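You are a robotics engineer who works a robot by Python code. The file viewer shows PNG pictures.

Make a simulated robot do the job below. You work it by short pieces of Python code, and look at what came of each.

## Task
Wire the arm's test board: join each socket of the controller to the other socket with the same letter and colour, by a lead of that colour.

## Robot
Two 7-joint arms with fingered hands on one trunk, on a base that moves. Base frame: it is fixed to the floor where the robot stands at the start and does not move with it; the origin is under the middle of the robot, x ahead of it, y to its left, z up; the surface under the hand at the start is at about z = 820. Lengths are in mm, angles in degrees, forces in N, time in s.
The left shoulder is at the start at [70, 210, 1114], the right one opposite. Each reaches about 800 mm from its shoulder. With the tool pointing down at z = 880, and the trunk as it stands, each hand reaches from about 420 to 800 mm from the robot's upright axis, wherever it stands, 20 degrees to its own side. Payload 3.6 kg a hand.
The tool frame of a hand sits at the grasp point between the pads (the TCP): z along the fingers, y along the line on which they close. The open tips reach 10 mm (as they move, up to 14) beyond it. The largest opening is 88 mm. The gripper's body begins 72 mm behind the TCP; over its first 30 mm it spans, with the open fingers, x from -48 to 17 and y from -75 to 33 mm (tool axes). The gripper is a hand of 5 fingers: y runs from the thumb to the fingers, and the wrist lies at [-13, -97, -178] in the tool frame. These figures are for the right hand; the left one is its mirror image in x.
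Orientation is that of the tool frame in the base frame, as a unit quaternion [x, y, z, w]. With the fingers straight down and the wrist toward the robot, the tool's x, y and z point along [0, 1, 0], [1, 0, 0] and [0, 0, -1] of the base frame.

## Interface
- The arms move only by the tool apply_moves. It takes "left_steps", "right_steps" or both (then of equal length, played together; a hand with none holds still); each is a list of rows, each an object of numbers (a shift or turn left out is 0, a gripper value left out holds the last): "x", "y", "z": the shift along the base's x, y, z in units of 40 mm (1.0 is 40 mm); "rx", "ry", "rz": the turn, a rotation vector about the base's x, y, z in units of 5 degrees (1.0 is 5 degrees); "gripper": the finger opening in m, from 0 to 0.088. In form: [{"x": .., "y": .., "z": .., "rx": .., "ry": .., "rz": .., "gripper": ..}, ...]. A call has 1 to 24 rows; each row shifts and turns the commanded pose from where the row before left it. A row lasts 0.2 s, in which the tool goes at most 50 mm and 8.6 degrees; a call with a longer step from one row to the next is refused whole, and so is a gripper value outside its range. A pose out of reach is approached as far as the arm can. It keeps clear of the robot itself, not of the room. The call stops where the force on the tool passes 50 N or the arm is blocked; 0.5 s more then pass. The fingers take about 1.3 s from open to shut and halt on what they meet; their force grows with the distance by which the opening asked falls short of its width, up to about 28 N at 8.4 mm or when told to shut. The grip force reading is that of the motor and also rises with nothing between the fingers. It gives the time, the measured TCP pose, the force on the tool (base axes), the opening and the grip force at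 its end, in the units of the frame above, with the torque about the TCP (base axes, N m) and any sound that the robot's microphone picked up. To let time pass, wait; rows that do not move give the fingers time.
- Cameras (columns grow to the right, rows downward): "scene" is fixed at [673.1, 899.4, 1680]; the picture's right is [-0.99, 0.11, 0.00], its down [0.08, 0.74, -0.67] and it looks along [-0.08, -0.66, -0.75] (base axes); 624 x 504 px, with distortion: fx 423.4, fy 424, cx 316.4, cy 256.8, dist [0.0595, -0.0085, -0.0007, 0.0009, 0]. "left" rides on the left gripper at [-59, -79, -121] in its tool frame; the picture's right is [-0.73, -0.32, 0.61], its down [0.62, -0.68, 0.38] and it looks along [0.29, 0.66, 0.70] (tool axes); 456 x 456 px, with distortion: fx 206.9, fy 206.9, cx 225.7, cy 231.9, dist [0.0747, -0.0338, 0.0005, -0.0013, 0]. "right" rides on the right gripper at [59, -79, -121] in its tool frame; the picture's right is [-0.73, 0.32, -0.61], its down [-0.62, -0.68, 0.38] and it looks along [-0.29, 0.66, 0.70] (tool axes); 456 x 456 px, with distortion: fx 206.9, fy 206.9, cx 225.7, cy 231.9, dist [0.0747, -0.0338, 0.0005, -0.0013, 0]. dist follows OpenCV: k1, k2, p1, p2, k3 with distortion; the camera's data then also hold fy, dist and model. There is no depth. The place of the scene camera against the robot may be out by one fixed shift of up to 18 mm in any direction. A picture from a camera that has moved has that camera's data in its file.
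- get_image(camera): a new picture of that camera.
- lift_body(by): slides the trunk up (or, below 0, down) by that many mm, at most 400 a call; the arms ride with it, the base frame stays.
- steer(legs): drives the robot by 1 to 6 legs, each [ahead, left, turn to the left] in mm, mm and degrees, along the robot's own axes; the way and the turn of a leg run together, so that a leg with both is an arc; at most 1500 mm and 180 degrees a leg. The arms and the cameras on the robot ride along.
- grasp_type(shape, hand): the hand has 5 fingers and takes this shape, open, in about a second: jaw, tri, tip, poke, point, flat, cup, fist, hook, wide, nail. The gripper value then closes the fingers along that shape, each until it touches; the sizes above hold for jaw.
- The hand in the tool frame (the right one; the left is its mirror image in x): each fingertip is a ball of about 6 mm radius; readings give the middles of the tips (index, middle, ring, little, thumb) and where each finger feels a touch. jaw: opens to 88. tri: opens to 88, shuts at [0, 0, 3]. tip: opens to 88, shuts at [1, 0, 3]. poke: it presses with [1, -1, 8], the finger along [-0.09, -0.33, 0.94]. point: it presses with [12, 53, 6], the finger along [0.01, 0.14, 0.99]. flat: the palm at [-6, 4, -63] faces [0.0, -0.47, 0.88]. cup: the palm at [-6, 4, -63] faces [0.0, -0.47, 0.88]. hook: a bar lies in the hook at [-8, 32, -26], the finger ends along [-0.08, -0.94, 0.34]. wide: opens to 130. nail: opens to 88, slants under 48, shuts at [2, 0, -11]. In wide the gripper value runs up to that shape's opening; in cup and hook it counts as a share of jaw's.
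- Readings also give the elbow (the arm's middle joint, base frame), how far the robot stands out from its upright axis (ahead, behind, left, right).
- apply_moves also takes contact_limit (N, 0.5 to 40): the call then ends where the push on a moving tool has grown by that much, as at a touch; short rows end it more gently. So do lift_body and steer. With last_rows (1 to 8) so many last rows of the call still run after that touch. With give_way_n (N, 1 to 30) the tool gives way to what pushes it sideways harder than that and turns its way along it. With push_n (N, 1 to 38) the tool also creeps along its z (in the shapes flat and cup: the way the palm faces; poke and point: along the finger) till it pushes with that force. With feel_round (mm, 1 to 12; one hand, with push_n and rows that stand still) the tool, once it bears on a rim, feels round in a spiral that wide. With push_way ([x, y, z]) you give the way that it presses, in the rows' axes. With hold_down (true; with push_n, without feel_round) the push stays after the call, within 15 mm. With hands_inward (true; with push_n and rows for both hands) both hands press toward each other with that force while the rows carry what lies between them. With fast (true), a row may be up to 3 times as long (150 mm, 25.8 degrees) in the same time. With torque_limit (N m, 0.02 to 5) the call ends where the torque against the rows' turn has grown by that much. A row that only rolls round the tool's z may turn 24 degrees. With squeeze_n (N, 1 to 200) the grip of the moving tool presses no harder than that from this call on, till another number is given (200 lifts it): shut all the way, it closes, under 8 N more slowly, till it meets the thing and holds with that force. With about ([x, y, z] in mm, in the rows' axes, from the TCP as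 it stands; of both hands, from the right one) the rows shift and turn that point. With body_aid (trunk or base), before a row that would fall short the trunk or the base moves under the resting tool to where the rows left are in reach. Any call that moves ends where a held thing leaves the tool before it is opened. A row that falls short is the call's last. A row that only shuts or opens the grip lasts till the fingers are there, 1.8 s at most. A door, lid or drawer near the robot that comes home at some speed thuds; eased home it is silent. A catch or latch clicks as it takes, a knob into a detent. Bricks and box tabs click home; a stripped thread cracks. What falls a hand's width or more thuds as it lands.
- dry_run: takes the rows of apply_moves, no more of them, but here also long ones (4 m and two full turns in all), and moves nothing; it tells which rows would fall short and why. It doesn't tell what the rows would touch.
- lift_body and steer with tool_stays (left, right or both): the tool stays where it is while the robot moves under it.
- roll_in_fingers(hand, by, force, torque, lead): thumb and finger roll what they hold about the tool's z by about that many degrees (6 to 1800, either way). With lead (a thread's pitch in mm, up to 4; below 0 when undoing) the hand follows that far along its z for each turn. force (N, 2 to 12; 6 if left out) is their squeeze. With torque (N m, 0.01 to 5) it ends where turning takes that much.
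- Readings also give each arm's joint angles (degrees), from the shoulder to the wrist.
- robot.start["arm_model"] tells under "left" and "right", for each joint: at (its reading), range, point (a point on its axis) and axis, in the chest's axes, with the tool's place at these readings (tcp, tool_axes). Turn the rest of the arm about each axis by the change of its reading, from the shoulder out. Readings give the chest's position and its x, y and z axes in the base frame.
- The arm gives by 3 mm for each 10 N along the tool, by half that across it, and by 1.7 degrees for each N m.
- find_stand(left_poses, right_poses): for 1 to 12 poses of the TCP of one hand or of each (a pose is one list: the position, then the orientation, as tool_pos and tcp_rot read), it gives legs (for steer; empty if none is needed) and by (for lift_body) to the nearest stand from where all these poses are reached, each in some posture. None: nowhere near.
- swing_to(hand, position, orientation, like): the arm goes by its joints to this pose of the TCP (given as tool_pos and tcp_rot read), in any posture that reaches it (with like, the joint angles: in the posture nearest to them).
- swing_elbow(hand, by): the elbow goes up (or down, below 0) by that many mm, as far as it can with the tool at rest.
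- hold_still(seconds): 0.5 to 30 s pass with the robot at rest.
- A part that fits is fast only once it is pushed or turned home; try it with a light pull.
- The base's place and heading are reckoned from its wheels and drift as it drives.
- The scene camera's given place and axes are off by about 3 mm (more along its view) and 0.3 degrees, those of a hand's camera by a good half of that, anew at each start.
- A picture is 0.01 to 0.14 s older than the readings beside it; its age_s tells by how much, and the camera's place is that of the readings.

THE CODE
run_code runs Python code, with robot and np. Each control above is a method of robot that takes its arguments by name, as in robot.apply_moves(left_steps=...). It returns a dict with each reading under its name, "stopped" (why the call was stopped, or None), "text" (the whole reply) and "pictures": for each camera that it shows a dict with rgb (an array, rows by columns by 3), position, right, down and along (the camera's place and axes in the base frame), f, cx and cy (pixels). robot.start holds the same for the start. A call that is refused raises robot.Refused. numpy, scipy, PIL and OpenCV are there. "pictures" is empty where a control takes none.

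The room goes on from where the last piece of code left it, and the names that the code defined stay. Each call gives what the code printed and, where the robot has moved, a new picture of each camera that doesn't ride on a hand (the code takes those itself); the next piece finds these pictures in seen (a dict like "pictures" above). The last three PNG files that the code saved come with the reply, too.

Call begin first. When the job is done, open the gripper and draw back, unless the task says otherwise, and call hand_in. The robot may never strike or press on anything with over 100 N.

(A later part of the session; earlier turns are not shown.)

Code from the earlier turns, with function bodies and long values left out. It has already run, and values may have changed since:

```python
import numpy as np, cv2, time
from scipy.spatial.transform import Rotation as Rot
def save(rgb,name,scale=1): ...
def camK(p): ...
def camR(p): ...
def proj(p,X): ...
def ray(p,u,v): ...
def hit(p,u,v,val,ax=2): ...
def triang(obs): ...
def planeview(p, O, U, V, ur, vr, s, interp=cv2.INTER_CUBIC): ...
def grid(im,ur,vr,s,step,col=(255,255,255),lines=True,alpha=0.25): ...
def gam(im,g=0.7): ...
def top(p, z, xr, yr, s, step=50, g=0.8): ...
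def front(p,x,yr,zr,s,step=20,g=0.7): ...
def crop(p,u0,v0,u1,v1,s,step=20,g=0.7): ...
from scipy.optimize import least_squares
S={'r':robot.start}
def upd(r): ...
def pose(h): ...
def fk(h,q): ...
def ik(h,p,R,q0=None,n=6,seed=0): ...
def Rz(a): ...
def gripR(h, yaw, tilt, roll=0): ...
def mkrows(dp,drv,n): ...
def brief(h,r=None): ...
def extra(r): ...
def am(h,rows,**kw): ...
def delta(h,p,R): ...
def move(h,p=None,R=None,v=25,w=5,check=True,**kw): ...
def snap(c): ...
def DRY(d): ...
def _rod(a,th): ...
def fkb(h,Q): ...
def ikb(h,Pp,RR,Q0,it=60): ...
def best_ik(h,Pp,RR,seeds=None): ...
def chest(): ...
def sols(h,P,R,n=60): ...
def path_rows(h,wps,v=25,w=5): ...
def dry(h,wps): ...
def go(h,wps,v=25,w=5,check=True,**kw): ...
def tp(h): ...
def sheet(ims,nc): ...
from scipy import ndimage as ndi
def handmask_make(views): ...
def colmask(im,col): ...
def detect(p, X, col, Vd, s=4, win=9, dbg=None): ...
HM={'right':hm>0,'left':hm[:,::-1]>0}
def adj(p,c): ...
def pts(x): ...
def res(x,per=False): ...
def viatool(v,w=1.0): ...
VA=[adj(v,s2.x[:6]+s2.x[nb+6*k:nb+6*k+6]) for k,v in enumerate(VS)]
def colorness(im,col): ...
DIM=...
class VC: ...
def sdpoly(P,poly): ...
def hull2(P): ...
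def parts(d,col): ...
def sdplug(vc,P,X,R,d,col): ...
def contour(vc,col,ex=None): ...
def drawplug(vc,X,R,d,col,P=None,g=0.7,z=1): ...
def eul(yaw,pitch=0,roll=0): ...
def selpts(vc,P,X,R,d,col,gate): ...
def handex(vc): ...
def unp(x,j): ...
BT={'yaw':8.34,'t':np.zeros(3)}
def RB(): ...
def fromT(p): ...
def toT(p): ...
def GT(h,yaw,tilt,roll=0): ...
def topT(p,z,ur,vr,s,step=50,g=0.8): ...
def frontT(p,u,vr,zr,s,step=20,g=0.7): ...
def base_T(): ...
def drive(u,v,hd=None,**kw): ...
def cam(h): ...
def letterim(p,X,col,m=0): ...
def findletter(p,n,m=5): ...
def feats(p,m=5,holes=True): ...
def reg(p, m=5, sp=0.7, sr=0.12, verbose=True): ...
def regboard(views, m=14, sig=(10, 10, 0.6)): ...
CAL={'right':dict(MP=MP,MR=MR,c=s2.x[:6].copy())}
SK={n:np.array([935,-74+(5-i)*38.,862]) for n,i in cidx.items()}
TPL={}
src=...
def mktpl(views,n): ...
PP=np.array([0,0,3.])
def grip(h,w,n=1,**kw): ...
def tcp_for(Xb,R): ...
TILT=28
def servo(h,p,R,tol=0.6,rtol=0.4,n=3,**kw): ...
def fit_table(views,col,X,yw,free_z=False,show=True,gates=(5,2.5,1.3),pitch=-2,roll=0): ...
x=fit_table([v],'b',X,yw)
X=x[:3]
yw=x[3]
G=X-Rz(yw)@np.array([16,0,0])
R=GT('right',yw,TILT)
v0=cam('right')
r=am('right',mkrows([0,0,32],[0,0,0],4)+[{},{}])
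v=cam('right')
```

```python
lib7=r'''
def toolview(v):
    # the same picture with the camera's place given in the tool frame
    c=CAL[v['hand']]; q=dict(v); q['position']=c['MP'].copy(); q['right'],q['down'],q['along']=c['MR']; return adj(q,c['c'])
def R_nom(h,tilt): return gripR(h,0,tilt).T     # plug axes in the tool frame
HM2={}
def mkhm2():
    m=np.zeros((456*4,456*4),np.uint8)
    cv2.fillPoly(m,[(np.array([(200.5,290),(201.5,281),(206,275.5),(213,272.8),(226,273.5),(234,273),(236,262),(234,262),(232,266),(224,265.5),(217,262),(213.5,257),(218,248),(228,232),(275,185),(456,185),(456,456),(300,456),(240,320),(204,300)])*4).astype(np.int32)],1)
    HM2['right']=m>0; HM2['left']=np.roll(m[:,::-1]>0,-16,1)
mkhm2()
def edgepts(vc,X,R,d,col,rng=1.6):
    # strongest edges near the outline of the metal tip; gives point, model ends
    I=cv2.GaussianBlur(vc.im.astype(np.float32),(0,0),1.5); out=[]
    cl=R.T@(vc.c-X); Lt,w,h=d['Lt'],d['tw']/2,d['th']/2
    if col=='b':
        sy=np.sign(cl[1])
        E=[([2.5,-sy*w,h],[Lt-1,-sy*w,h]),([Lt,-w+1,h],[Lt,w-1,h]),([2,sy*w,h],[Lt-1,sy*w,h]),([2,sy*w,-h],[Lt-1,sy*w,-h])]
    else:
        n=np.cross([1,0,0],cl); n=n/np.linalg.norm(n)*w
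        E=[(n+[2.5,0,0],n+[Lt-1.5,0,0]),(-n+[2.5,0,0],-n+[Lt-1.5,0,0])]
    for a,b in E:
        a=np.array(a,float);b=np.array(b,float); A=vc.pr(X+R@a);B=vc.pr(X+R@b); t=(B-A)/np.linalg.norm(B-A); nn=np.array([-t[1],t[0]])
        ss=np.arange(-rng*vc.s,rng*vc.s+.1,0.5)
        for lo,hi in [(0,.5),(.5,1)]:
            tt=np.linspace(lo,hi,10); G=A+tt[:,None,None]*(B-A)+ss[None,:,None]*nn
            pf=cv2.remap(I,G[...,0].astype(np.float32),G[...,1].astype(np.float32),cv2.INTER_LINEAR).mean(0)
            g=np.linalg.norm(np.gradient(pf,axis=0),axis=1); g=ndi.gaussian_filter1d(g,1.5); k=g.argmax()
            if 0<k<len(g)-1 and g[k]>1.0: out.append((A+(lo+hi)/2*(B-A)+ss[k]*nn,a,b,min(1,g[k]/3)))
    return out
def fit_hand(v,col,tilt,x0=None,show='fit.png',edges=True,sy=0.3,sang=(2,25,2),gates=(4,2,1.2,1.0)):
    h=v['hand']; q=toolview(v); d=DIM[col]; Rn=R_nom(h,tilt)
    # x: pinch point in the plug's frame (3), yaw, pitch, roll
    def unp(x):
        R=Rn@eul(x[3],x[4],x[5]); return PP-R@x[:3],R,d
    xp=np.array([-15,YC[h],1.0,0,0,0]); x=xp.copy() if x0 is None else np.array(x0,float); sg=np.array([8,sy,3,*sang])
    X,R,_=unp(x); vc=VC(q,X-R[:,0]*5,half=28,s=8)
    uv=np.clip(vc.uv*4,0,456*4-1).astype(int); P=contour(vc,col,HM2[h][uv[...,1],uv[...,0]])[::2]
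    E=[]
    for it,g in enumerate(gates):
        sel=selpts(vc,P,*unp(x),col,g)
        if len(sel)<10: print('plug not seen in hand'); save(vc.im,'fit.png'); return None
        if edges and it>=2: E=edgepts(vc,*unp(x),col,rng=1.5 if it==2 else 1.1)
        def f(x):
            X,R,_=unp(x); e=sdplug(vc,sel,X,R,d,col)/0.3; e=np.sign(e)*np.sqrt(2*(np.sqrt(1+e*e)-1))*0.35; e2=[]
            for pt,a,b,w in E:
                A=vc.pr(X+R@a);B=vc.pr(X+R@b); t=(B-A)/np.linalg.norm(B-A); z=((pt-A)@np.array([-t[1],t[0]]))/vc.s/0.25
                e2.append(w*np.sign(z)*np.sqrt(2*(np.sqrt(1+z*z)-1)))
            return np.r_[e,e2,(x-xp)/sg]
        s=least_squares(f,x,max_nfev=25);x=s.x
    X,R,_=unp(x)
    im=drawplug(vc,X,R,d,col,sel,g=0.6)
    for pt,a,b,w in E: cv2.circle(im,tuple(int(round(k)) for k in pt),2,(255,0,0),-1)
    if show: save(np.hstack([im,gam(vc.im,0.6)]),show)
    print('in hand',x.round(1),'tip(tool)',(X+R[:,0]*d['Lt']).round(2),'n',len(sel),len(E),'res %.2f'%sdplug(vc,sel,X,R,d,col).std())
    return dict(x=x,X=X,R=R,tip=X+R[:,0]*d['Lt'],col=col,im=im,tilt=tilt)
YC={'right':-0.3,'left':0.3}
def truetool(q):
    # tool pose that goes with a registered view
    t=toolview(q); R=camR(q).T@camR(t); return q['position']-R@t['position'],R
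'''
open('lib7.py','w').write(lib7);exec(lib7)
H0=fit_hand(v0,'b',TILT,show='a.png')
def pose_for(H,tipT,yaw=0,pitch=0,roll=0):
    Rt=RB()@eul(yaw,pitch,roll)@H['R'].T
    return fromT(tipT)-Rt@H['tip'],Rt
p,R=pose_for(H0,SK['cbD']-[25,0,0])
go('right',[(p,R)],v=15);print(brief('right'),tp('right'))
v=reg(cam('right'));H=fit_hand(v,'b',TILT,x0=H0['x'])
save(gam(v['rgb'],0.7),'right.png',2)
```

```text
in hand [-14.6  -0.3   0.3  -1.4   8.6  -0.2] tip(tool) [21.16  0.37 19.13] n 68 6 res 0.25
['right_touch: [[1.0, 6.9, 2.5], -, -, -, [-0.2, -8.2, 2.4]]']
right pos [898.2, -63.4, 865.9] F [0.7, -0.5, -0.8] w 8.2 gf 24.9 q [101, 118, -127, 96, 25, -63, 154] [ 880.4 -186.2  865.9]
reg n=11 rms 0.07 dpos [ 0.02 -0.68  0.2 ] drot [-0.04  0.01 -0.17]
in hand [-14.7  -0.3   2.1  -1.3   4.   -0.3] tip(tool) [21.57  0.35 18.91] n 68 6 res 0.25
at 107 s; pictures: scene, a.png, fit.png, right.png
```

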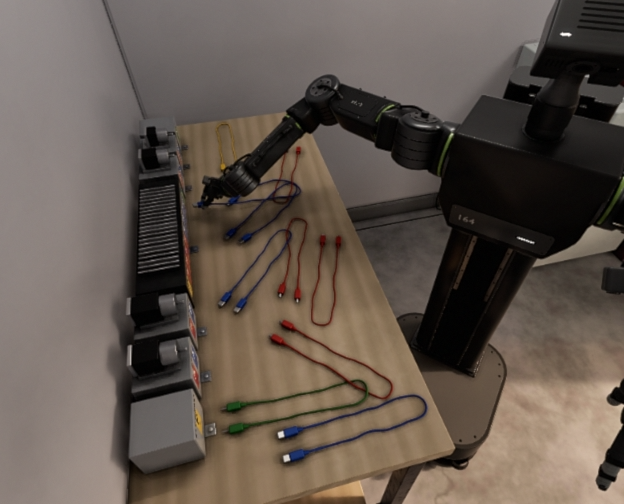

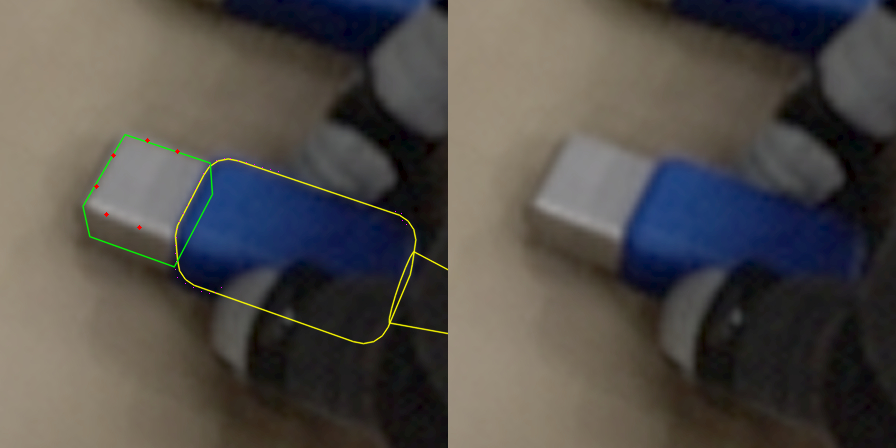

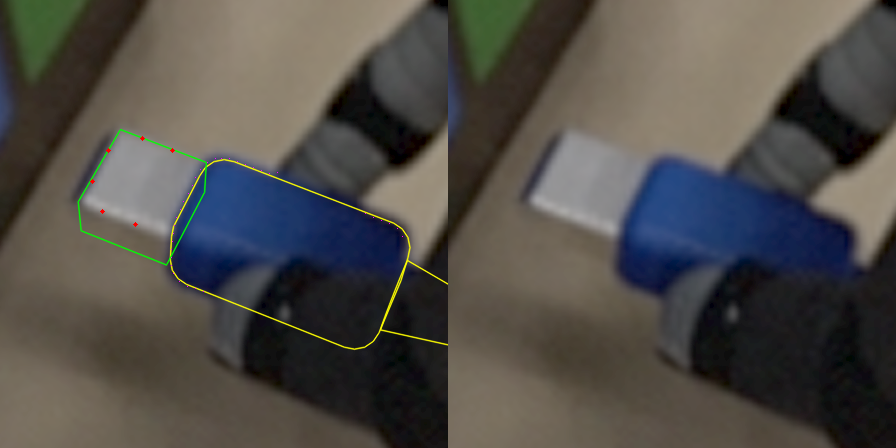

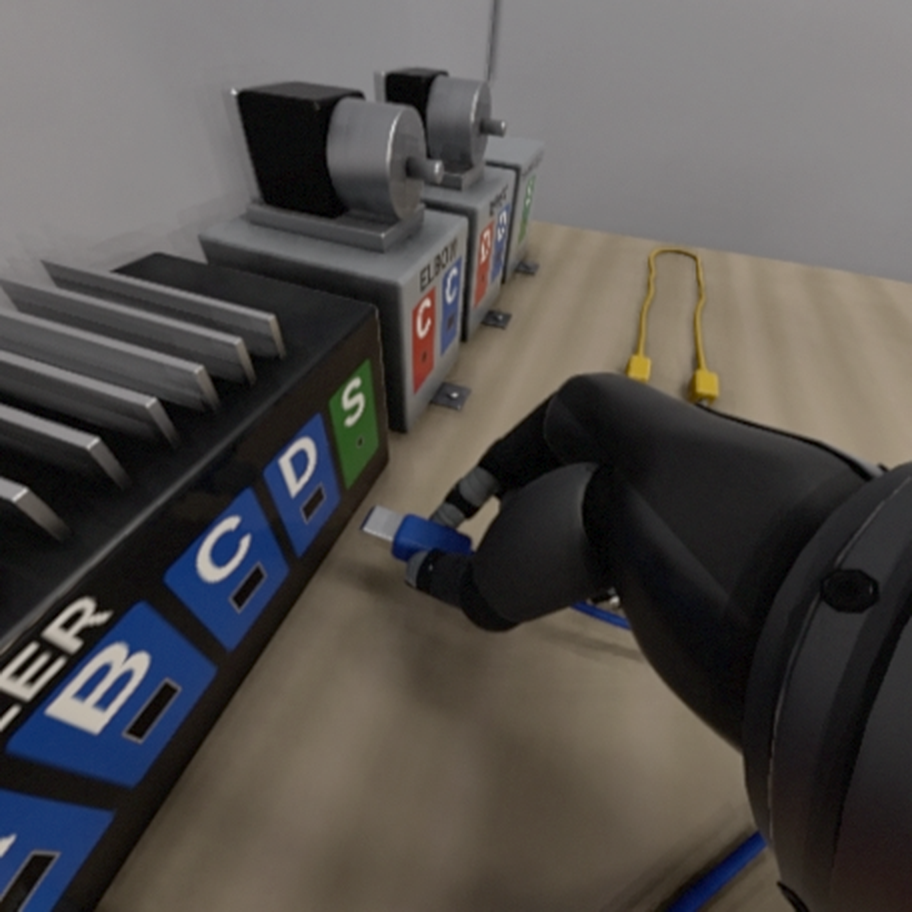

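```python
lib8=r'''
def chroma(im,col):
    f=im.astype(np.float32); r,g,b=f[...,0],f[...,1],f[...,2]
    return {'b':b-(r+g)/2,'r':r-1.15*g,'g':g-r,'y':(r+g)/2-1.3*b}[col]
def contour(vc,col,ex=None):
    c=colorness(cv2.GaussianBlur(vc.im,(0,0),1.0),col)
    m=(c>0)&vc.valid
    cs,_=cv2.findContours(m.astype(np.uint8),cv2.RETR_EXTERNAL,cv2.CHAIN_APPROX_NONE)
    P=np.concatenate([k[::2,0] for k in cs if len(k)>60]+[np.zeros((0,2),int)])
    ok=ndi.binary_erosion(vc.valid,iterations=4)
    if ex is not None: ok&=~ex
    P=P[ok[P[:,1],P[:,0]]]
    if len(P)==0: return P.astype(float)
    ms=cv2.GaussianBlur(m.astype(np.float32),(0,0),0.7*vc.s); gy,gx=np.gradient(ms)
    n=-np.stack([gx[P[:,1],P[:,0]],gy[P[:,1],P[:,0]]],1); n/=np.linalg.norm(n,axis=1,keepdims=True)+1e-9
    sI=cv2.GaussianBlur(chroma(vc.im,col),(0,0),0.3*vc.s)
    ss=np.arange(-1.4*vc.s,1.4*vc.s+.1,0.5); G=(P[:,None]+ss[None,:,None]*n[:,None]).astype(np.float32)
    pf=cv2.remap(sI,G[...,0],G[...,1],cv2.INTER_LINEAR); g=-np.gradient(pf,axis=1)
    w=np.clip(g-0.6*g.max(1,keepdims=True),0,None); k=g.argmax(1); good=(k>0)&(k<len(ss)-1)&(w.sum(1)>0)
    t=(w*ss).sum(1)/np.maximum(w.sum(1),1e-9)
    return (P+t[:,None]*n)[good]
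def rob(e): return np.sign(e)*np.sqrt(2*(np.sqrt(1+e*e)-1))
def edgeres(vc,E,X,R,d=None,d0=None):
    o=[]
    for pt,a,b,w in E:
        if d is not None:
            k=np.array([d['Lt']/d0['Lt'],d['tw']/d0['tw'],d['th']/d0['th']]); a=a*k;b=b*k
        A=vc.pr(X+R@a);B=vc.pr(X+R@b); t=(B-A)/np.linalg.norm(B-A); o.append(w*rob(((pt-A)@np.array([-t[1],t[0]]))/vc.s/0.25))
    return np.array(o)
'''
open('lib8.py','w').write(lib8);exec(lib8)
Hcur=H;vcur=v
init=[([786.8,-180.8,826],13),([807.6,-217.4,826],20),([820.4,-87.3,826],34)]
data=[]
for j,(X,yw) in enumerate(init):
    for k in range(1,11):
        Xb=fromT(X);R=eul(yw+BT['yaw'])
        uv=proj(VA[k],[Xb,Xb-R[:,0]*30])
        if uv.min()<5 or uv.max()>450 or HM['right'][uv[:,1].astype(int),uv[:,0].astype(int)].any(): continue
        vc=VC(VA[k],Xb-R[:,0]*13); data.append((j,k,vc,contour(vc,'b',handex(vc))))
keys=['L','W','H','rr','r1','r2','Lt','tw','th']
for freep in [0,1]:
    x=np.r_[[DIM['b'][k] for k in keys],np.concatenate([list(X)+[yw,0,0] for X,yw in init]),np.zeros(2*len(data))].astype(float)
    def unp(x,j,i):
        d=dict(DIM['b']);d.update(zip(keys,x[:9]));y=x[9+6*j:15+6*j];o=x[27+2*i:29+2*i]
        return fromT(y[:3])+o@data[i][2].R[:2],eul(y[3]+BT['yaw'],y[4]*freep,y[5]*freep),d
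    for it,gate in enumerate([4,1.5,1.0]):
        sel=[selpts(vc,P,*unp(x,j,i),'b',gate)[::2] for i,(j,k,vc,P) in enumerate(data)]
        d0=unp(x,0,0)[2]
        EE=[edgepts(vc,*unp(x,j,i),'b',1.2) if it else [] for i,(j,k,vc,P) in enumerate(data)]
        def f(x):
            o=[x[27:]/0.3]
            for i,((j,k,vc,_),P) in enumerate(zip(data,sel)):
                X,R,d=unp(x,j,i); o.append(0.5*rob(sdplug(vc,P,X,R,d,'b')/0.3)); o.append(edgeres(vc,EE[i],X,R,d,d0))
            return np.concatenate(o)
        s=least_squares(f,x,max_nfev=6);x=s.x
    print(dict(zip(keys,x[:9].round(2))),x[9:27].reshape(-1,6),s.cost)
    if not freep: xflat=x.copy(); save(sheet([drawplug(vc,*unp(x,j,i),'b',P) for i,((j,k,vc,_),P) in enumerate(zip(data,sel))],5),'a.png')
```

```text
{'L': np.float64(27.1), 'W': np.float64(14.39), 'H': np.float64(13.06), 'rr': np.float64(2.79), 'r1': np.float64(4.37), 'r2': np.float64(2.57), 'Lt': np.float64(406.73), 'tw': np.float64(12.98), 'th': np.float64(9.55)} [[ 786.46 -181.21  827.36   11.82 -593.11   24.27]
 [ 807.18 -217.92  827.46   19.29 1321.95  725.62]
 [ 820.41  -87.43  827.56   33.71 -156.27 1073.36]] 100.55666341735144
{'L': np.float64(26.72), 'W': np.float64(14.4), 'H': np.float64(13.0), 'rr': np.float64(2.46), 'r1': np.float64(4.44), 'r2': np.float64(2.58), 'Lt': np.float64(-20.5), 'tw': np.float64(13.76), 'th': np.float64(10.21)} [[ 786.31 -181.34  826.96   11.53    1.03   -0.78]
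 [ 806.99 -218.01  827.42   19.23   -0.09   -1.25]
 [ 820.34  -87.47  827.52   33.85   -0.41   -1.31]] 140.94571721010277
at 107 s; pictures: a.png
```

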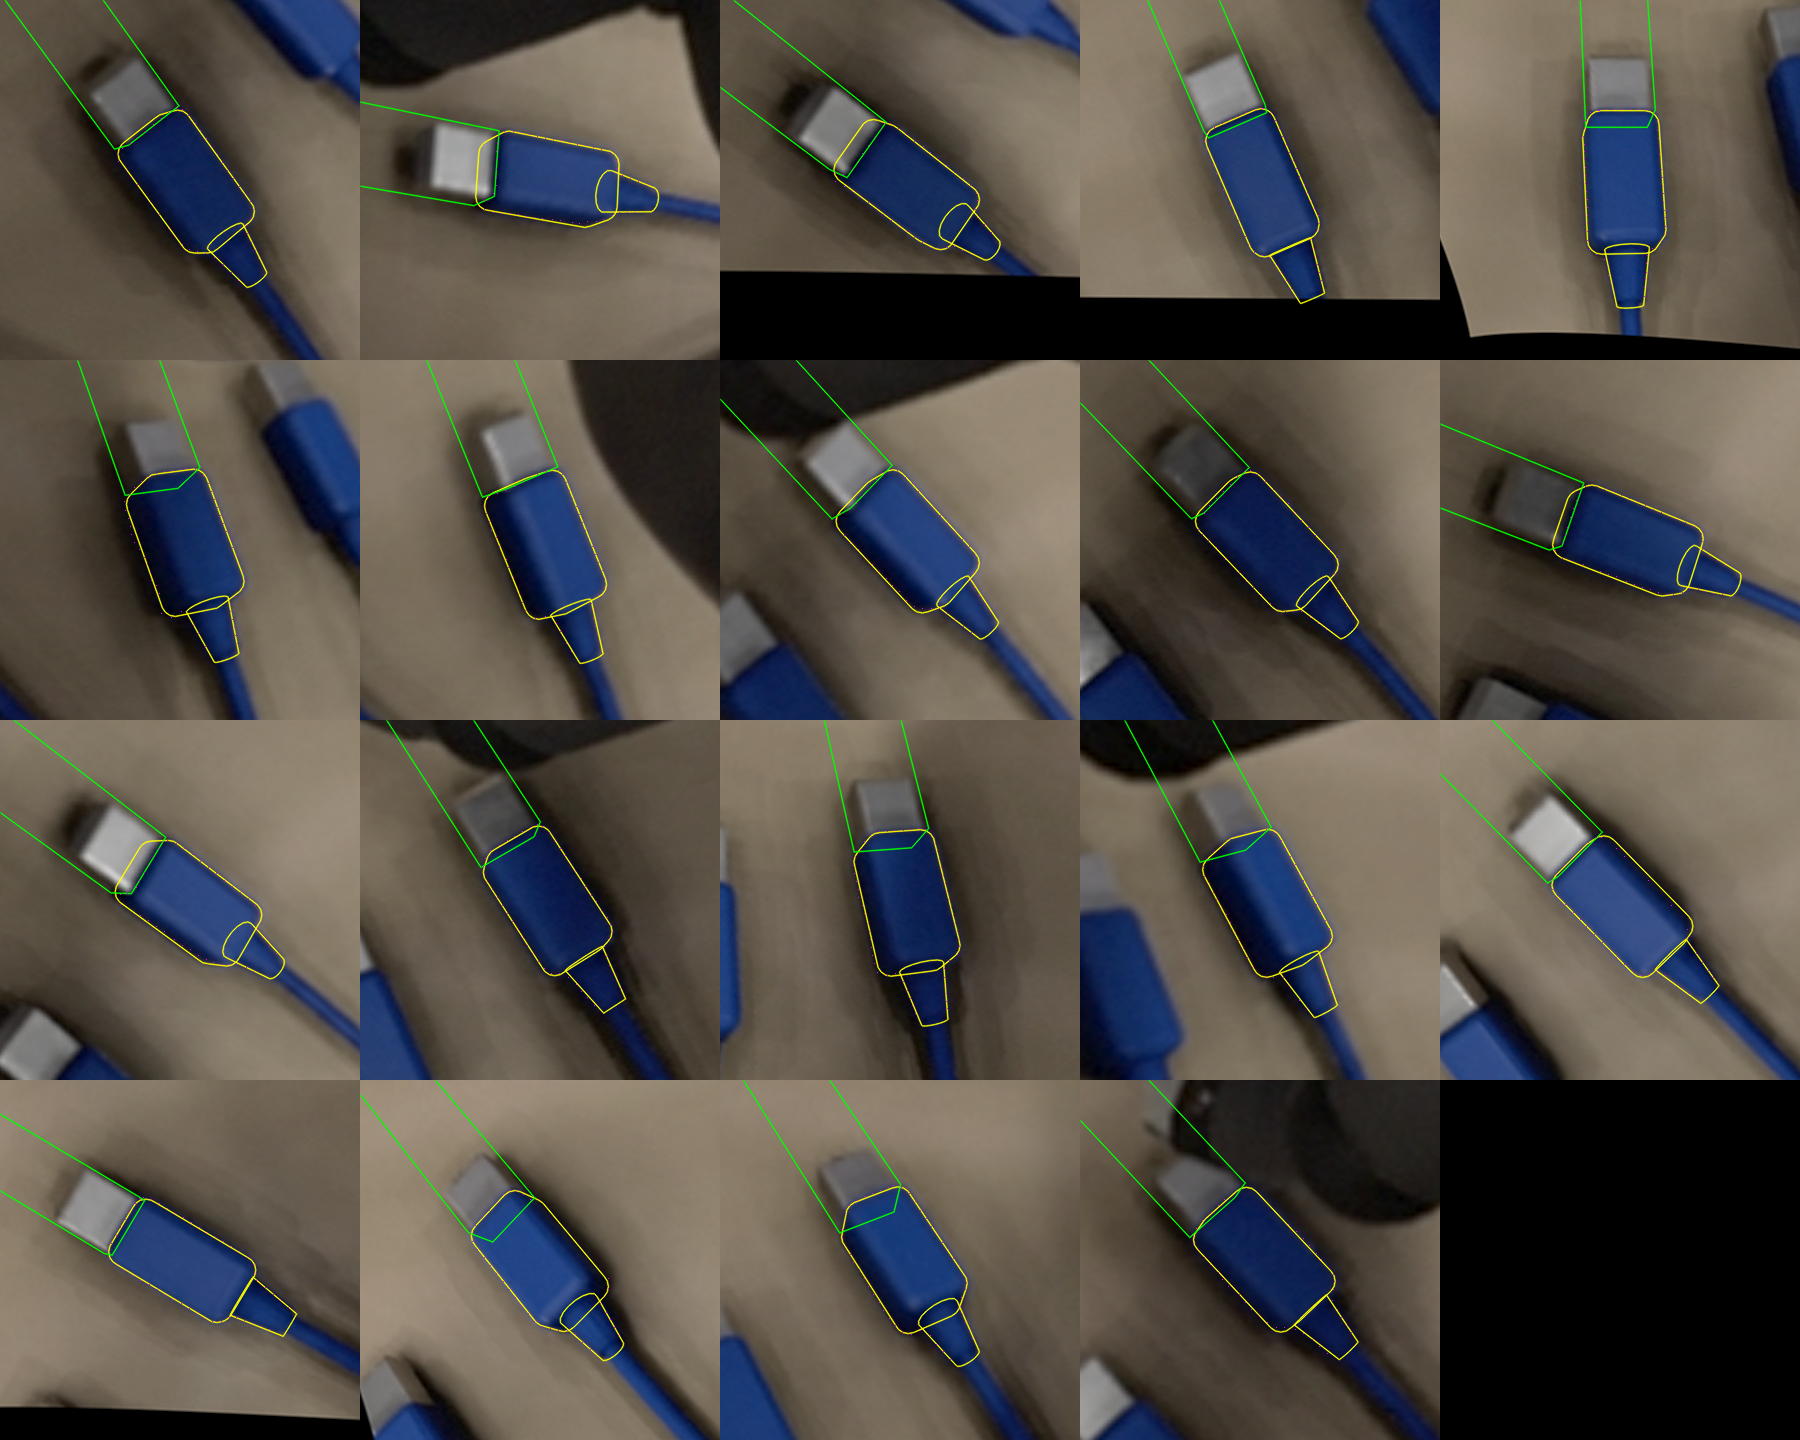

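```python
x=xflat.copy(); x[6:9]=[12,12,8]; x[9:27].reshape(-1,6)[:,4:]=0; freep=0
for it,gate in enumerate([1.5,1.0,1.0]):
    sel=[selpts(vc,P,*unp(x,j,i),'b',gate)[::2] for i,(j,k,vc,P) in enumerate(data)]
    d0=unp(x,0,0)[2]
    EE=[edgepts(vc,*unp(x,j,i),'b',1.3) for i,(j,k,vc,P) in enumerate(data)]
    def f(x):
        o=[x[27:]/0.3,(x[6:9]-[12,12,8])/1.0,x[9:27].reshape(-1,6)[:,4:].ravel()]
        for i,((j,k,vc,_),P) in enumerate(zip(data,sel)):
            X,R,d=unp(x,j,i); o.append(0.5*rob(sdplug(vc,P,X,R,d,'b')/0.3)); o.append(edgeres(vc,EE[i],X,R,d,d0))
        return np.concatenate(o)
    s=least_squares(f,x,max_nfev=6);x=s.x
print(dict(zip(keys,x[:9].round(2).tolist())),x[9:27].reshape(-1,6),s.cost)
DIM['b'].update(zip(keys,x[:9].round(2).tolist()))
for c in 'ryg': DIM[c].update({k:DIM['b'][k] for k in keys[:6]})
save(sheet([drawplug(vc,*unp(x,j,i),'b',P) for i,((j,k,vc,_),P) in enumerate(zip(data,sel))][:10],5),'b.png')
for sa in [(2,25,2),(4,1,1)]:
    H0=fit_hand(v0,'b',TILT,show='a.png',sang=sa)
    H=fit_hand(vcur,'b',TILT,sang=sa)
```

```text
{'L': 26.78, 'W': 14.3, 'H': 12.78, 'rr': 2.48, 'r1': 4.42, 'r2': 2.57, 'Lt': 12.01, 'tw': 11.85, 'th': 5.87} [[ 786.25 -181.2   827.51   11.83   -0.      0.  ]
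 [ 806.99 -217.91  827.63   19.3    -0.     -0.  ]
 [ 820.21  -87.43  827.65   33.93   -0.     -0.  ]] 151.1652932407326
in hand [-14.3  -0.3   1.5  -0.4   2.1  -0.5] tip(tool) [22.05 -0.15 17.49] n 63 6 res 0.19
in hand [-14.4  -0.4   1.8   0.    1.1   0.3] tip(tool) [22.17 -0.38 17.37] n 68 6 res 0.16
in hand [-14.3  -0.3   1.6   0.5   0.4  -0.2] tip(tool) [22.37 -0.52 16.88] n 63 6 res 0.19
in hand [-14.3  -0.3   1.8   0.5   0.1   0.1] tip(tool) [22.36 -0.55 17.03] n 68 6 res 0.16
at 107 s; pictures: b.png, a.png, fit.png
```

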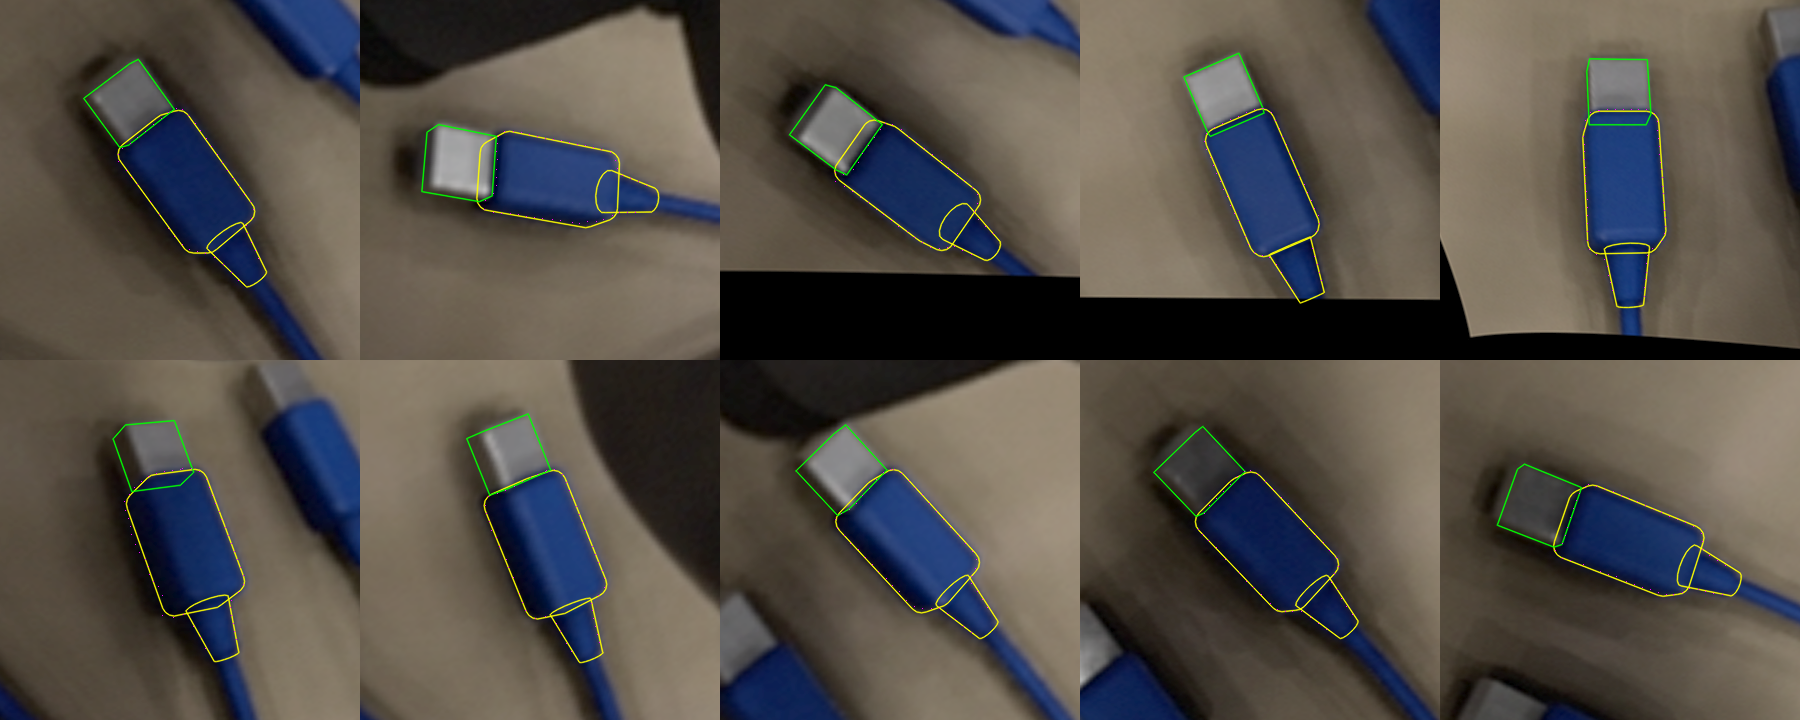

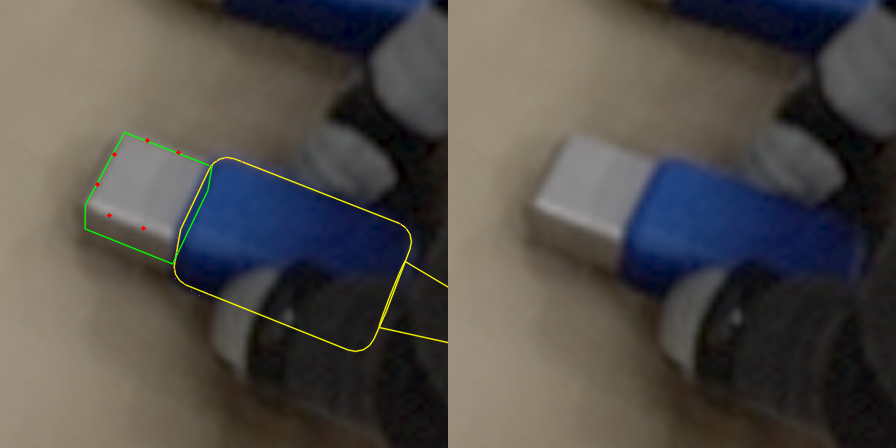

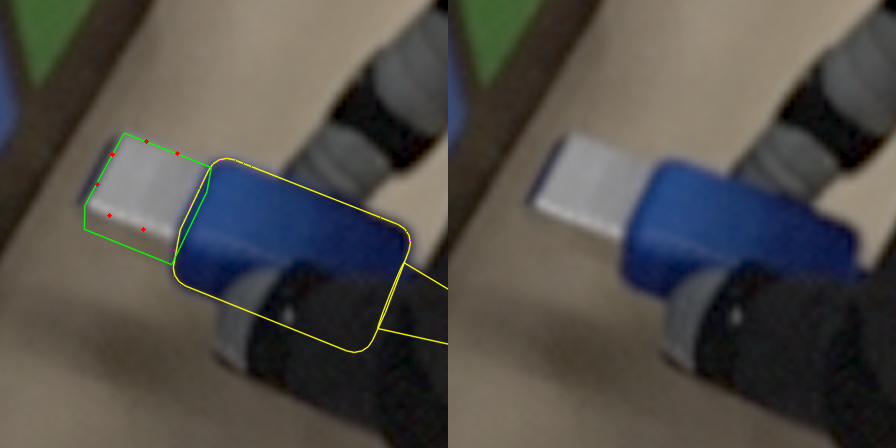

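```python
SANG=(2.5,3,1.5)
def state(h,H,n,refit=True,verbose=True):
    v=reg(cam(h),verbose=False)
    if refit:
        H2=fit_hand(v,H['col'],H['tilt'],x0=H['x'],sang=SANG,gates=(2.5,1.5,1.2,1.0))
        if H2 is not None: H=H2
    p,R=truetool(v)
    tip=toT(p+R@H['tip'])-SK[n]; Rp=RB().T@R@H['R']; ang=Rot.from_matrix(Rp).as_euler('ZYX',degrees=True)
    if verbose: print('tip-socket',tip.round(2),'ypr',ang.round(1),'| by readings',(toT(pose(h)[0]+pose(h)[1]@H['tip'])-SK[n]).round(1),'F',(RB().T@np.array(S['r'].get(h+'_mean force',S['r'][h+'_ft_force']))).round(1))
    return v,H,tip,Rp,p,R
def stepB(h,d,rv=(0,0,0),n=1,pad=1,**kw):
    return am(h,mkrows(RB()@np.array(d,float),RB()@np.array(rv,float),n)+[{}]*pad,**kw)
def align(h,H,n,want,tol=0.35,it=5,gain=1.0):
    for i in range(it+1):
        v,H,tip,Rp,p,R=state(h,H,n,refit=(i==0))
        e=np.array(want)-tip; rv=-np.degrees(Rot.from_matrix(Rp).as_rotvec())
        if (np.abs(e[1:]).max()<tol and abs(e[0])<1.5 and np.abs(rv).max()<1.0) or i==it: break
        if np.abs(rv).max()<0.8: rv=rv*0
        off=RB().T@R@H['tip']; d=e*gain-(Rot.from_rotvec(np.radians(rv)).apply(off)-off)
        print('   step',d.round(2),rv.round(1))
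        stepB(h,d,rv,n=int(max(1,np.ceil(np.linalg.norm(d)/8),np.ceil(np.linalg.norm(rv)/3))))
    return v,H
v,H=align('right',H,'cbD',[-7,0,0])
save(crop(v,110,190,260,310,6),'right.png')
```

```text
in hand [-14.6  -0.3   1.7  -0.6  -0.2   0.4] tip(tool) [22.8  -0.06 16.92] n 72 6 res 0.18
tip-socket [-25.63   1.67   4.1 ] ypr [ 0.5 -8.9  0.5] | by readings [-26.2   2.5   3.9] F [ 0.6 -0.6 -0.8]
   step [18.95 -1.39  0.31] [-0.6  8.9 -0.5]
tip-socket [-8.27  0.64 -1.31] ypr [ 0.1  0.1 -0.1] | by readings [-7.2  1.1  0.7] F [-1.1 -0.  -0.8]
   step [ 1.27 -0.64  1.31] [ 0. -0. -0.]
tip-socket [-6.86 -0.02  0.29] ypr [ 0.1  0.1 -0.2] | by readings [-7.5  1.3  0.3] F [0.  0.1 0.9]
at 112 s; pictures: scene, fit.png, right.png
```

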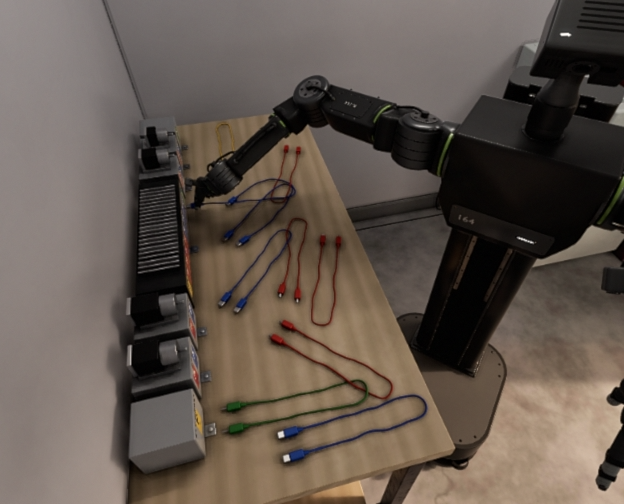

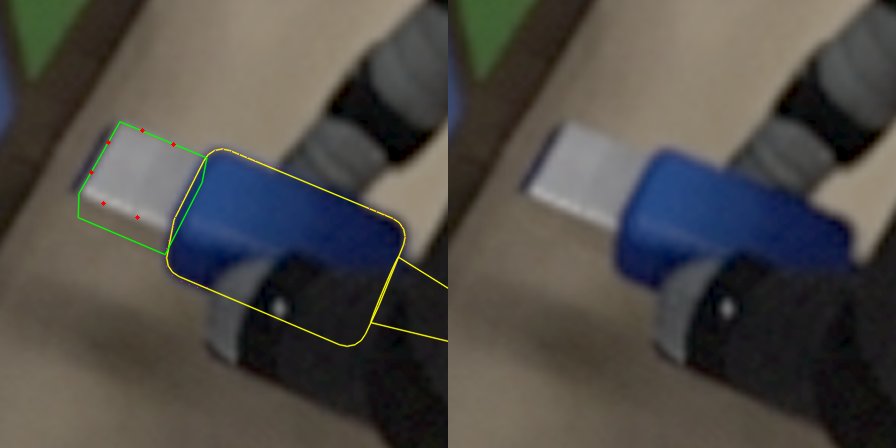

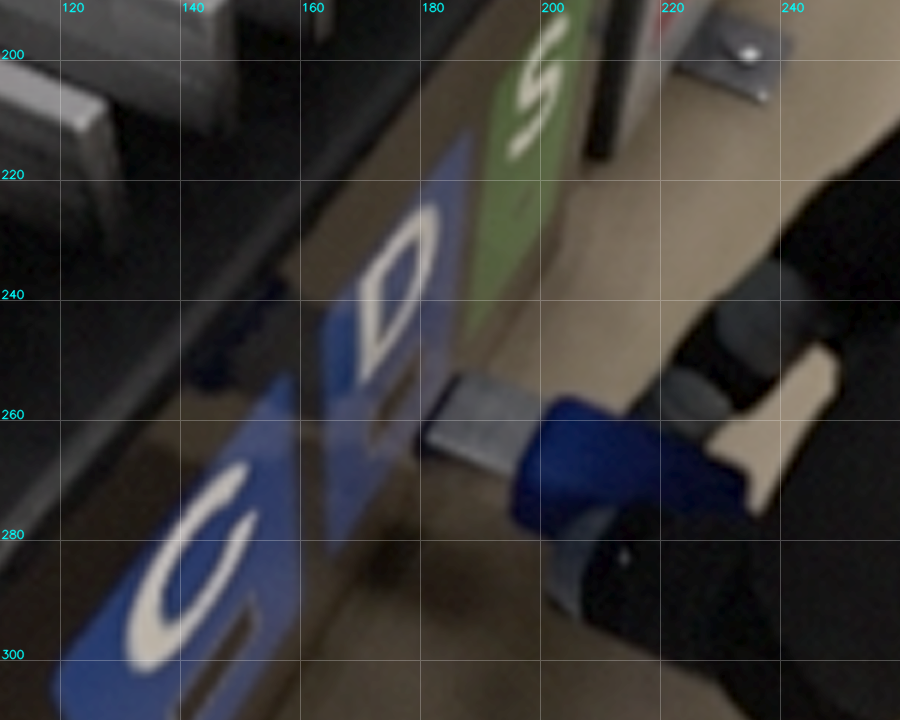

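```python
def Fb(h): return (RB().T@np.array(S['r'].get(h+'_mean force',S['r'][h+'_ft_force']))).round(1)
def Tb(h): return (RB().T@np.array(S['r'][h+'_ft_torque'])).round(2)
r=stepB('right',[14,0,0],n=14,pad=2,contact_limit=4);print(r['stopped'],extra(r),Fb('right'),Tb('right'))
v,_,tip,Rp,p,R=state('right',H,'cbD',refit=False)
save(crop(v,110,190,260,310,6),'right.png')
```

```text
stopped in row 14 (right hand): the force on the tool changed by as much as was asked; the commanded pose now lies on the row's line, as far along as the tool got ['right_touch: [[1.4, 7.2, 2.8], -, -, -, [0.0, -7.8, 2.1]]', "stopped in row 14 (right hand): the force on the tool changed by as much as was asked; the commanded pose now lies on the row's line, as far along as the tool got"] [-2.3 -2.  -0.1] [-0.02 -0.01 -0.02]
tip-socket [ 3.95 -1.5   0.12] ypr [ 0.1  0.1 -0.1] | by readings [ 4.1 -1.   0.3] F [-2.3 -2.  -0.1]
at 118 s; pictures: scene, right.png
```

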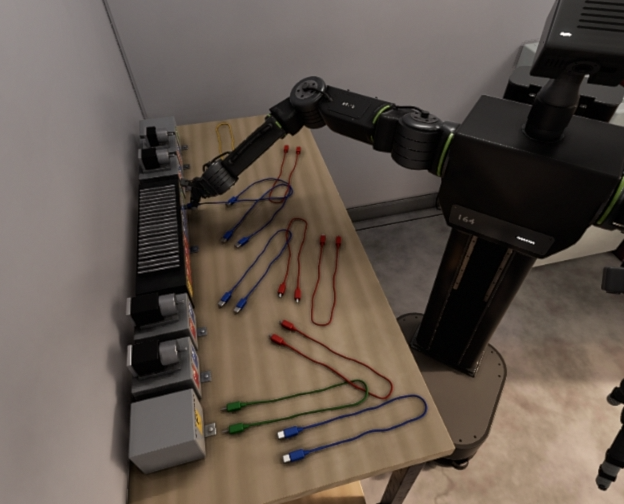

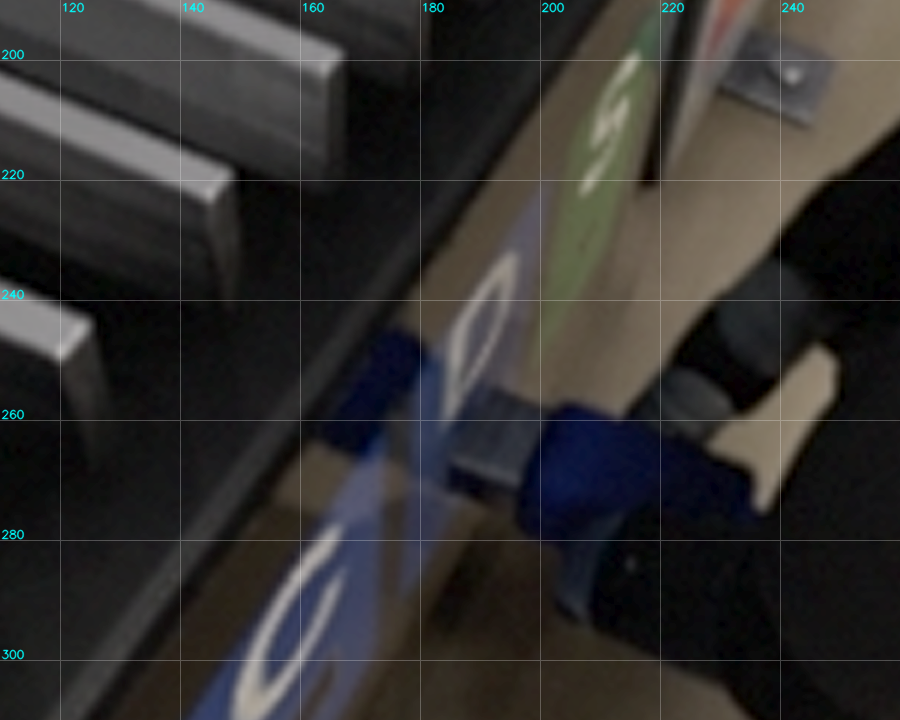

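```python
U=RB()[:,0].tolist()
r=stepB('right',[0,-0.5,0],pad=2);print(Fb('right'),Tb('right'))
r=am('right',[{}]*8,push_n=10,push_way=U);print(r['stopped'],extra(r),Fb('right'),Tb('right'),tp('right'))
v,_,tip,Rp,p,R=state('right',H,'cbD',refit=False)
save(crop(v,110,190,260,310,6),'right.png')
```

```text
[-2.5 -0.1 -0.6] [-0.05  0.02  0.  ]
None ['right_touch: [[-0.3, 6.9, 2.7], -, -, -, [-1.2, -8.0, 2.5]]'] [-4.5 -0.2 -0.2] [-0.   -0.02  0.01] [ 915.  -189.4  867.9]
tip-socket [ 7.04 -2.21  0.73] ypr [ 0.   0.3 -0.2] | by readings [ 8.1 -1.   1.4] F [-4.5 -0.2 -0.2]
at 123 s; pictures: scene, right.png
```

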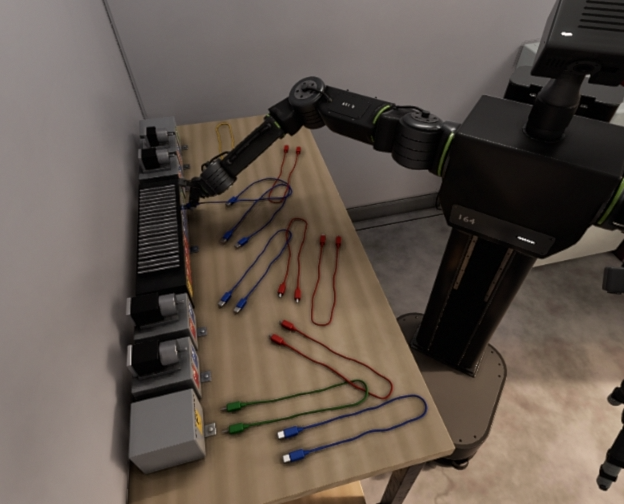

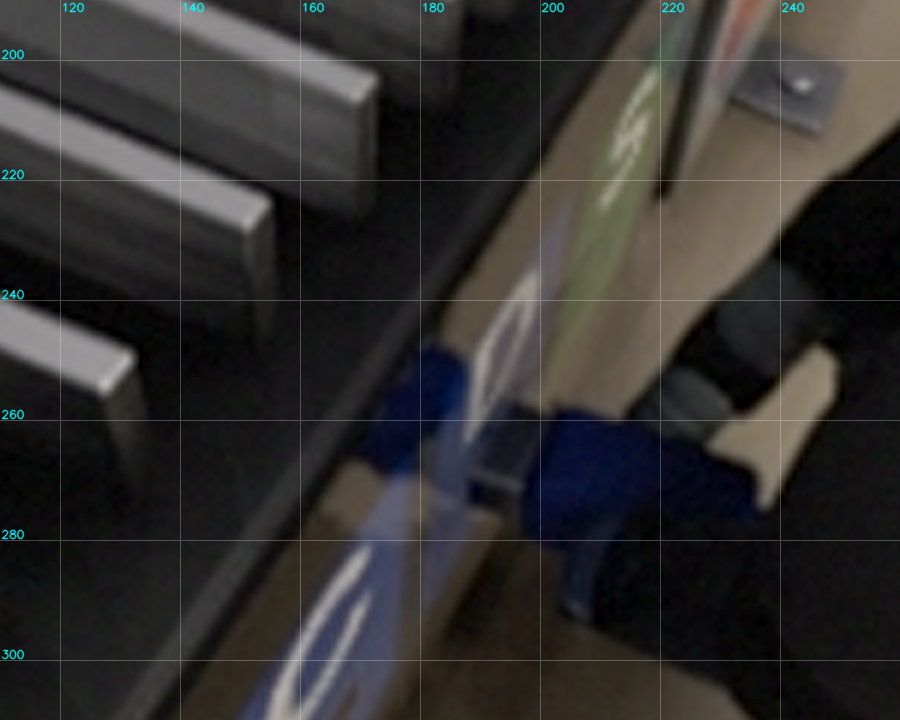

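```python
for i in range(8):
    r=stepB('right',[1.0,0,0],pad=2);print(i,tp('right'),Fb('right'),Tb('right'),r['stopped'],extra(r))
    if Fb('right')[0]<-18: break
v,_,tip,Rp,p,R=state('right',H,'cbD',refit=False)
H2=fit_hand(v,'b',TILT,x0=H['x'],edges=False,sang=(3,10,2))
save(crop(v,110,190,260,310,6,g=0.55),'right.png')
```

```text
0 [ 914.9 -189.3  867.9] [-8.6 -0.2 -0.6] [-0.02  0.04  0.  ] None ['right_touch: [[0.3, 7.0, 3.1], -, -, -, [0.3, -7.0, 1.7]]']
1 [ 915.1 -189.3  868.1] [-9.2  0.  -1.2] [-0.02  0.06 -0.01] None ['right_touch: [[0.6, 6.9, 3.2], -, -, -, [0.2, -7.8, 1.8]]']
2 [ 915.9 -190.3  866.7] [-10.1   0.4  -1.1] [-0.03  0.02  0.05] None ['right_touch: [[-0.4, 7.2, 2.8], -, -, -, [0.2, -7.3, 1.4]]']
3 [ 915.7 -189.9  867. ] [-11.9   0.2  -0.9] [-0.02  0.04 -0.01] None ['right_touch: [[0.0, 7.1, 3.7], -, -, -, [-0.1, -8.3, 2.2]]']
4 [ 915.7 -189.8  867. ] [-12.4  -0.5  -0.5] [0.   0.03 0.06] None ['right_touch: [[0.4, 7.0, 2.8], -, -, -, [0.8, -7.8, 1.9]]']
5 [ 916.3 -191.   867.5] [-13.8   1.2  -1.4] [0.   0.01 0.05] None ['right_touch: [[0.7, 7.2, 3.2], -, -, -, [-1.1, -7.9, 2.3]]']
6 [ 916.4 -191.2  867.5] [-16.6   1.6  -1.8] [0.01 0.03 0.05] None ['right_touch: [[1.1, 7.1, 3.6], -, -, -, [0.2, -7.7, 1.7]]']
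7 [ 919.2 -190.7  866.5] [-16.5   0.8  -1.8] [ 0.08  0.13 -0.06] None ['right_touch: [[0.4, 7.0, 2.3], -, -, -, [-2.9, -8.5, 2.0]]']
tip-socket [11.26 -2.35  1.67] ypr [-0.1  0.5 -0.1] | by readings [12.2 -2.4 -0.1] F [-16.5   0.8  -1.8]
in hand [-14.9  -0.3   3.5   0.3   4.5   0.2] tip(tool) [20.84 -0.49 20.44] n 46 0 res 0.40
at 132 s; pictures: scene, fit.png, right.png
```

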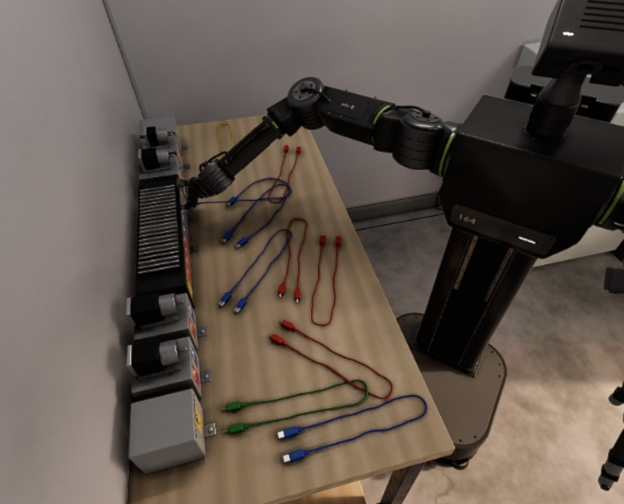

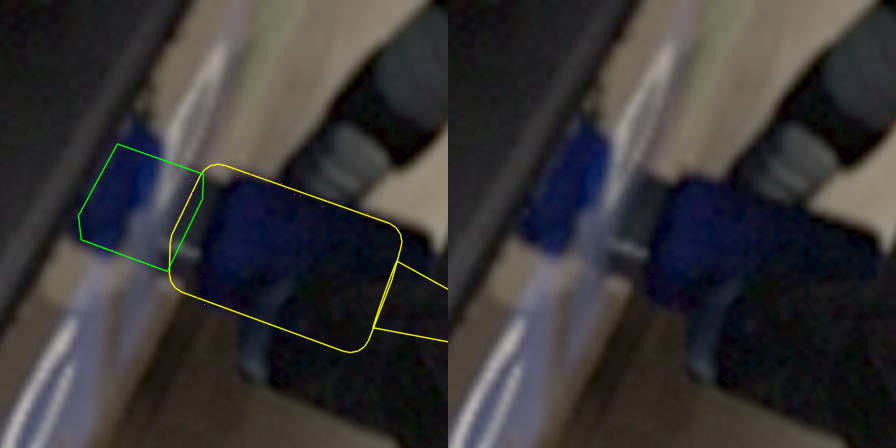

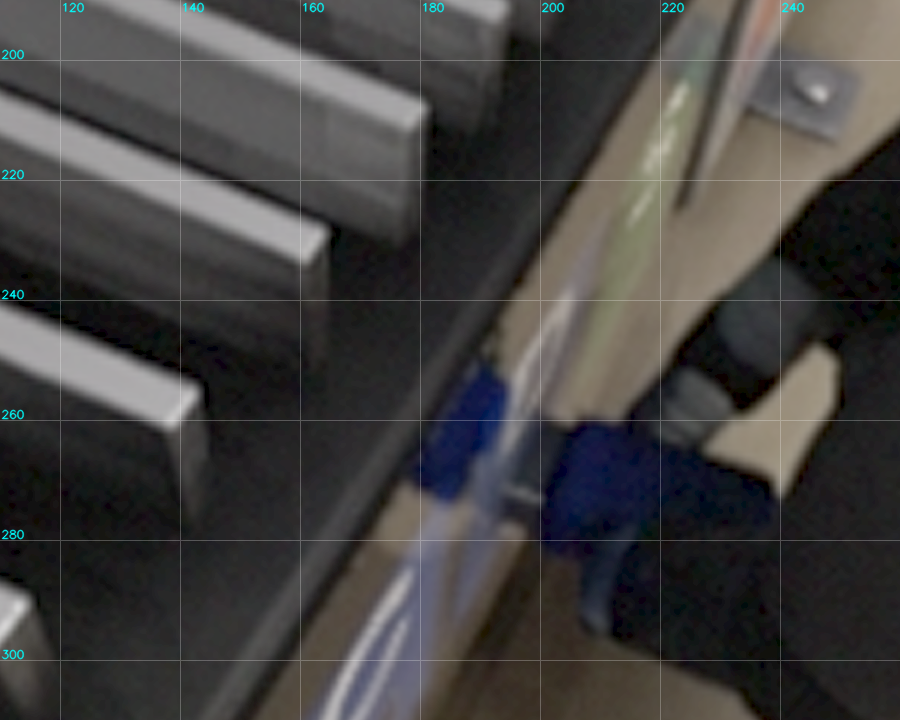

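```python
for i in range(8):
    r=stepB('right',[-1.5,0,0],pad=2);print(i,tp('right'),Fb('right'),Tb('right'),r['stopped'],extra(r))
    if Fb('right')[0]>-1.5: break
v,_,tip,Rp,p,R=state('right',H,'cbD',refit=False)
save(crop(v,150,220,260,310,9,g=0.55),'right.png')
```

```text
0 [ 918.9 -190.8  866.5] [-13.8   1.3  -1. ] [ 0.    0.02 -0.03] None ['right_touch: [[0.1, 7.7, 3.0], -, -, -, [-1.2, -8.0, 2.2]]']
1 [ 917.2 -189.4  867.5] [-10.5   0.2  -0.9] [0.   0.02 0.01] None ['right_touch: [[1.2, 6.6, 2.7], -, -, -, [-0.9, -8.1, 0.9]]']
2 [ 917.  -189.4  867.5] [-9.2 -0.1 -2. ] [-0.01  0.01  0.06] None ['right_touch: [[0.2, 6.5, 2.6], -, -, -, [-1.3, -8.3, 2.5]]']
3 [ 917.1 -191.2  866.7] [-5.6  0.6 -1.2] [ 0.01 -0.    0.01] None ['right_touch: [[0.7, 6.9, 2.9], -, -, -, [0.5, -7.3, 2.6]]']
4 [ 916.6 -191.2  866.5] [-3.6  0.4 -1.2] [0.03 0.02 0.02] None ['right_touch: [[1.2, 7.5, 3.1], -, -, -, [-0.1, -7.9, 1.8]]']
5 [ 916.5 -189.5  867.4] [-2.5  0.5 -0.9] [-0.02  0.02  0.  ] None ['right_touch: [[0.6, 6.4, 3.0], -, -, -, [-0.6, -7.9, 2.4]]']
6 [ 914.8 -189.   865.5] [-0.6  1.  -0.7] [-0.01  0.    0.08] None ['right_touch: [[0.6, 6.9, 3.2], -, -, -, [1.5, -7.8, 1.8]]']
tip-socket [ 7.78 -1.6  -0.01] ypr [ 0.3  0.3 -0.1] | by readings [ 7.8 -0.4 -1. ] F [-0.6  1.  -0.7]
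at 140 s; pictures: scene, right.png
```

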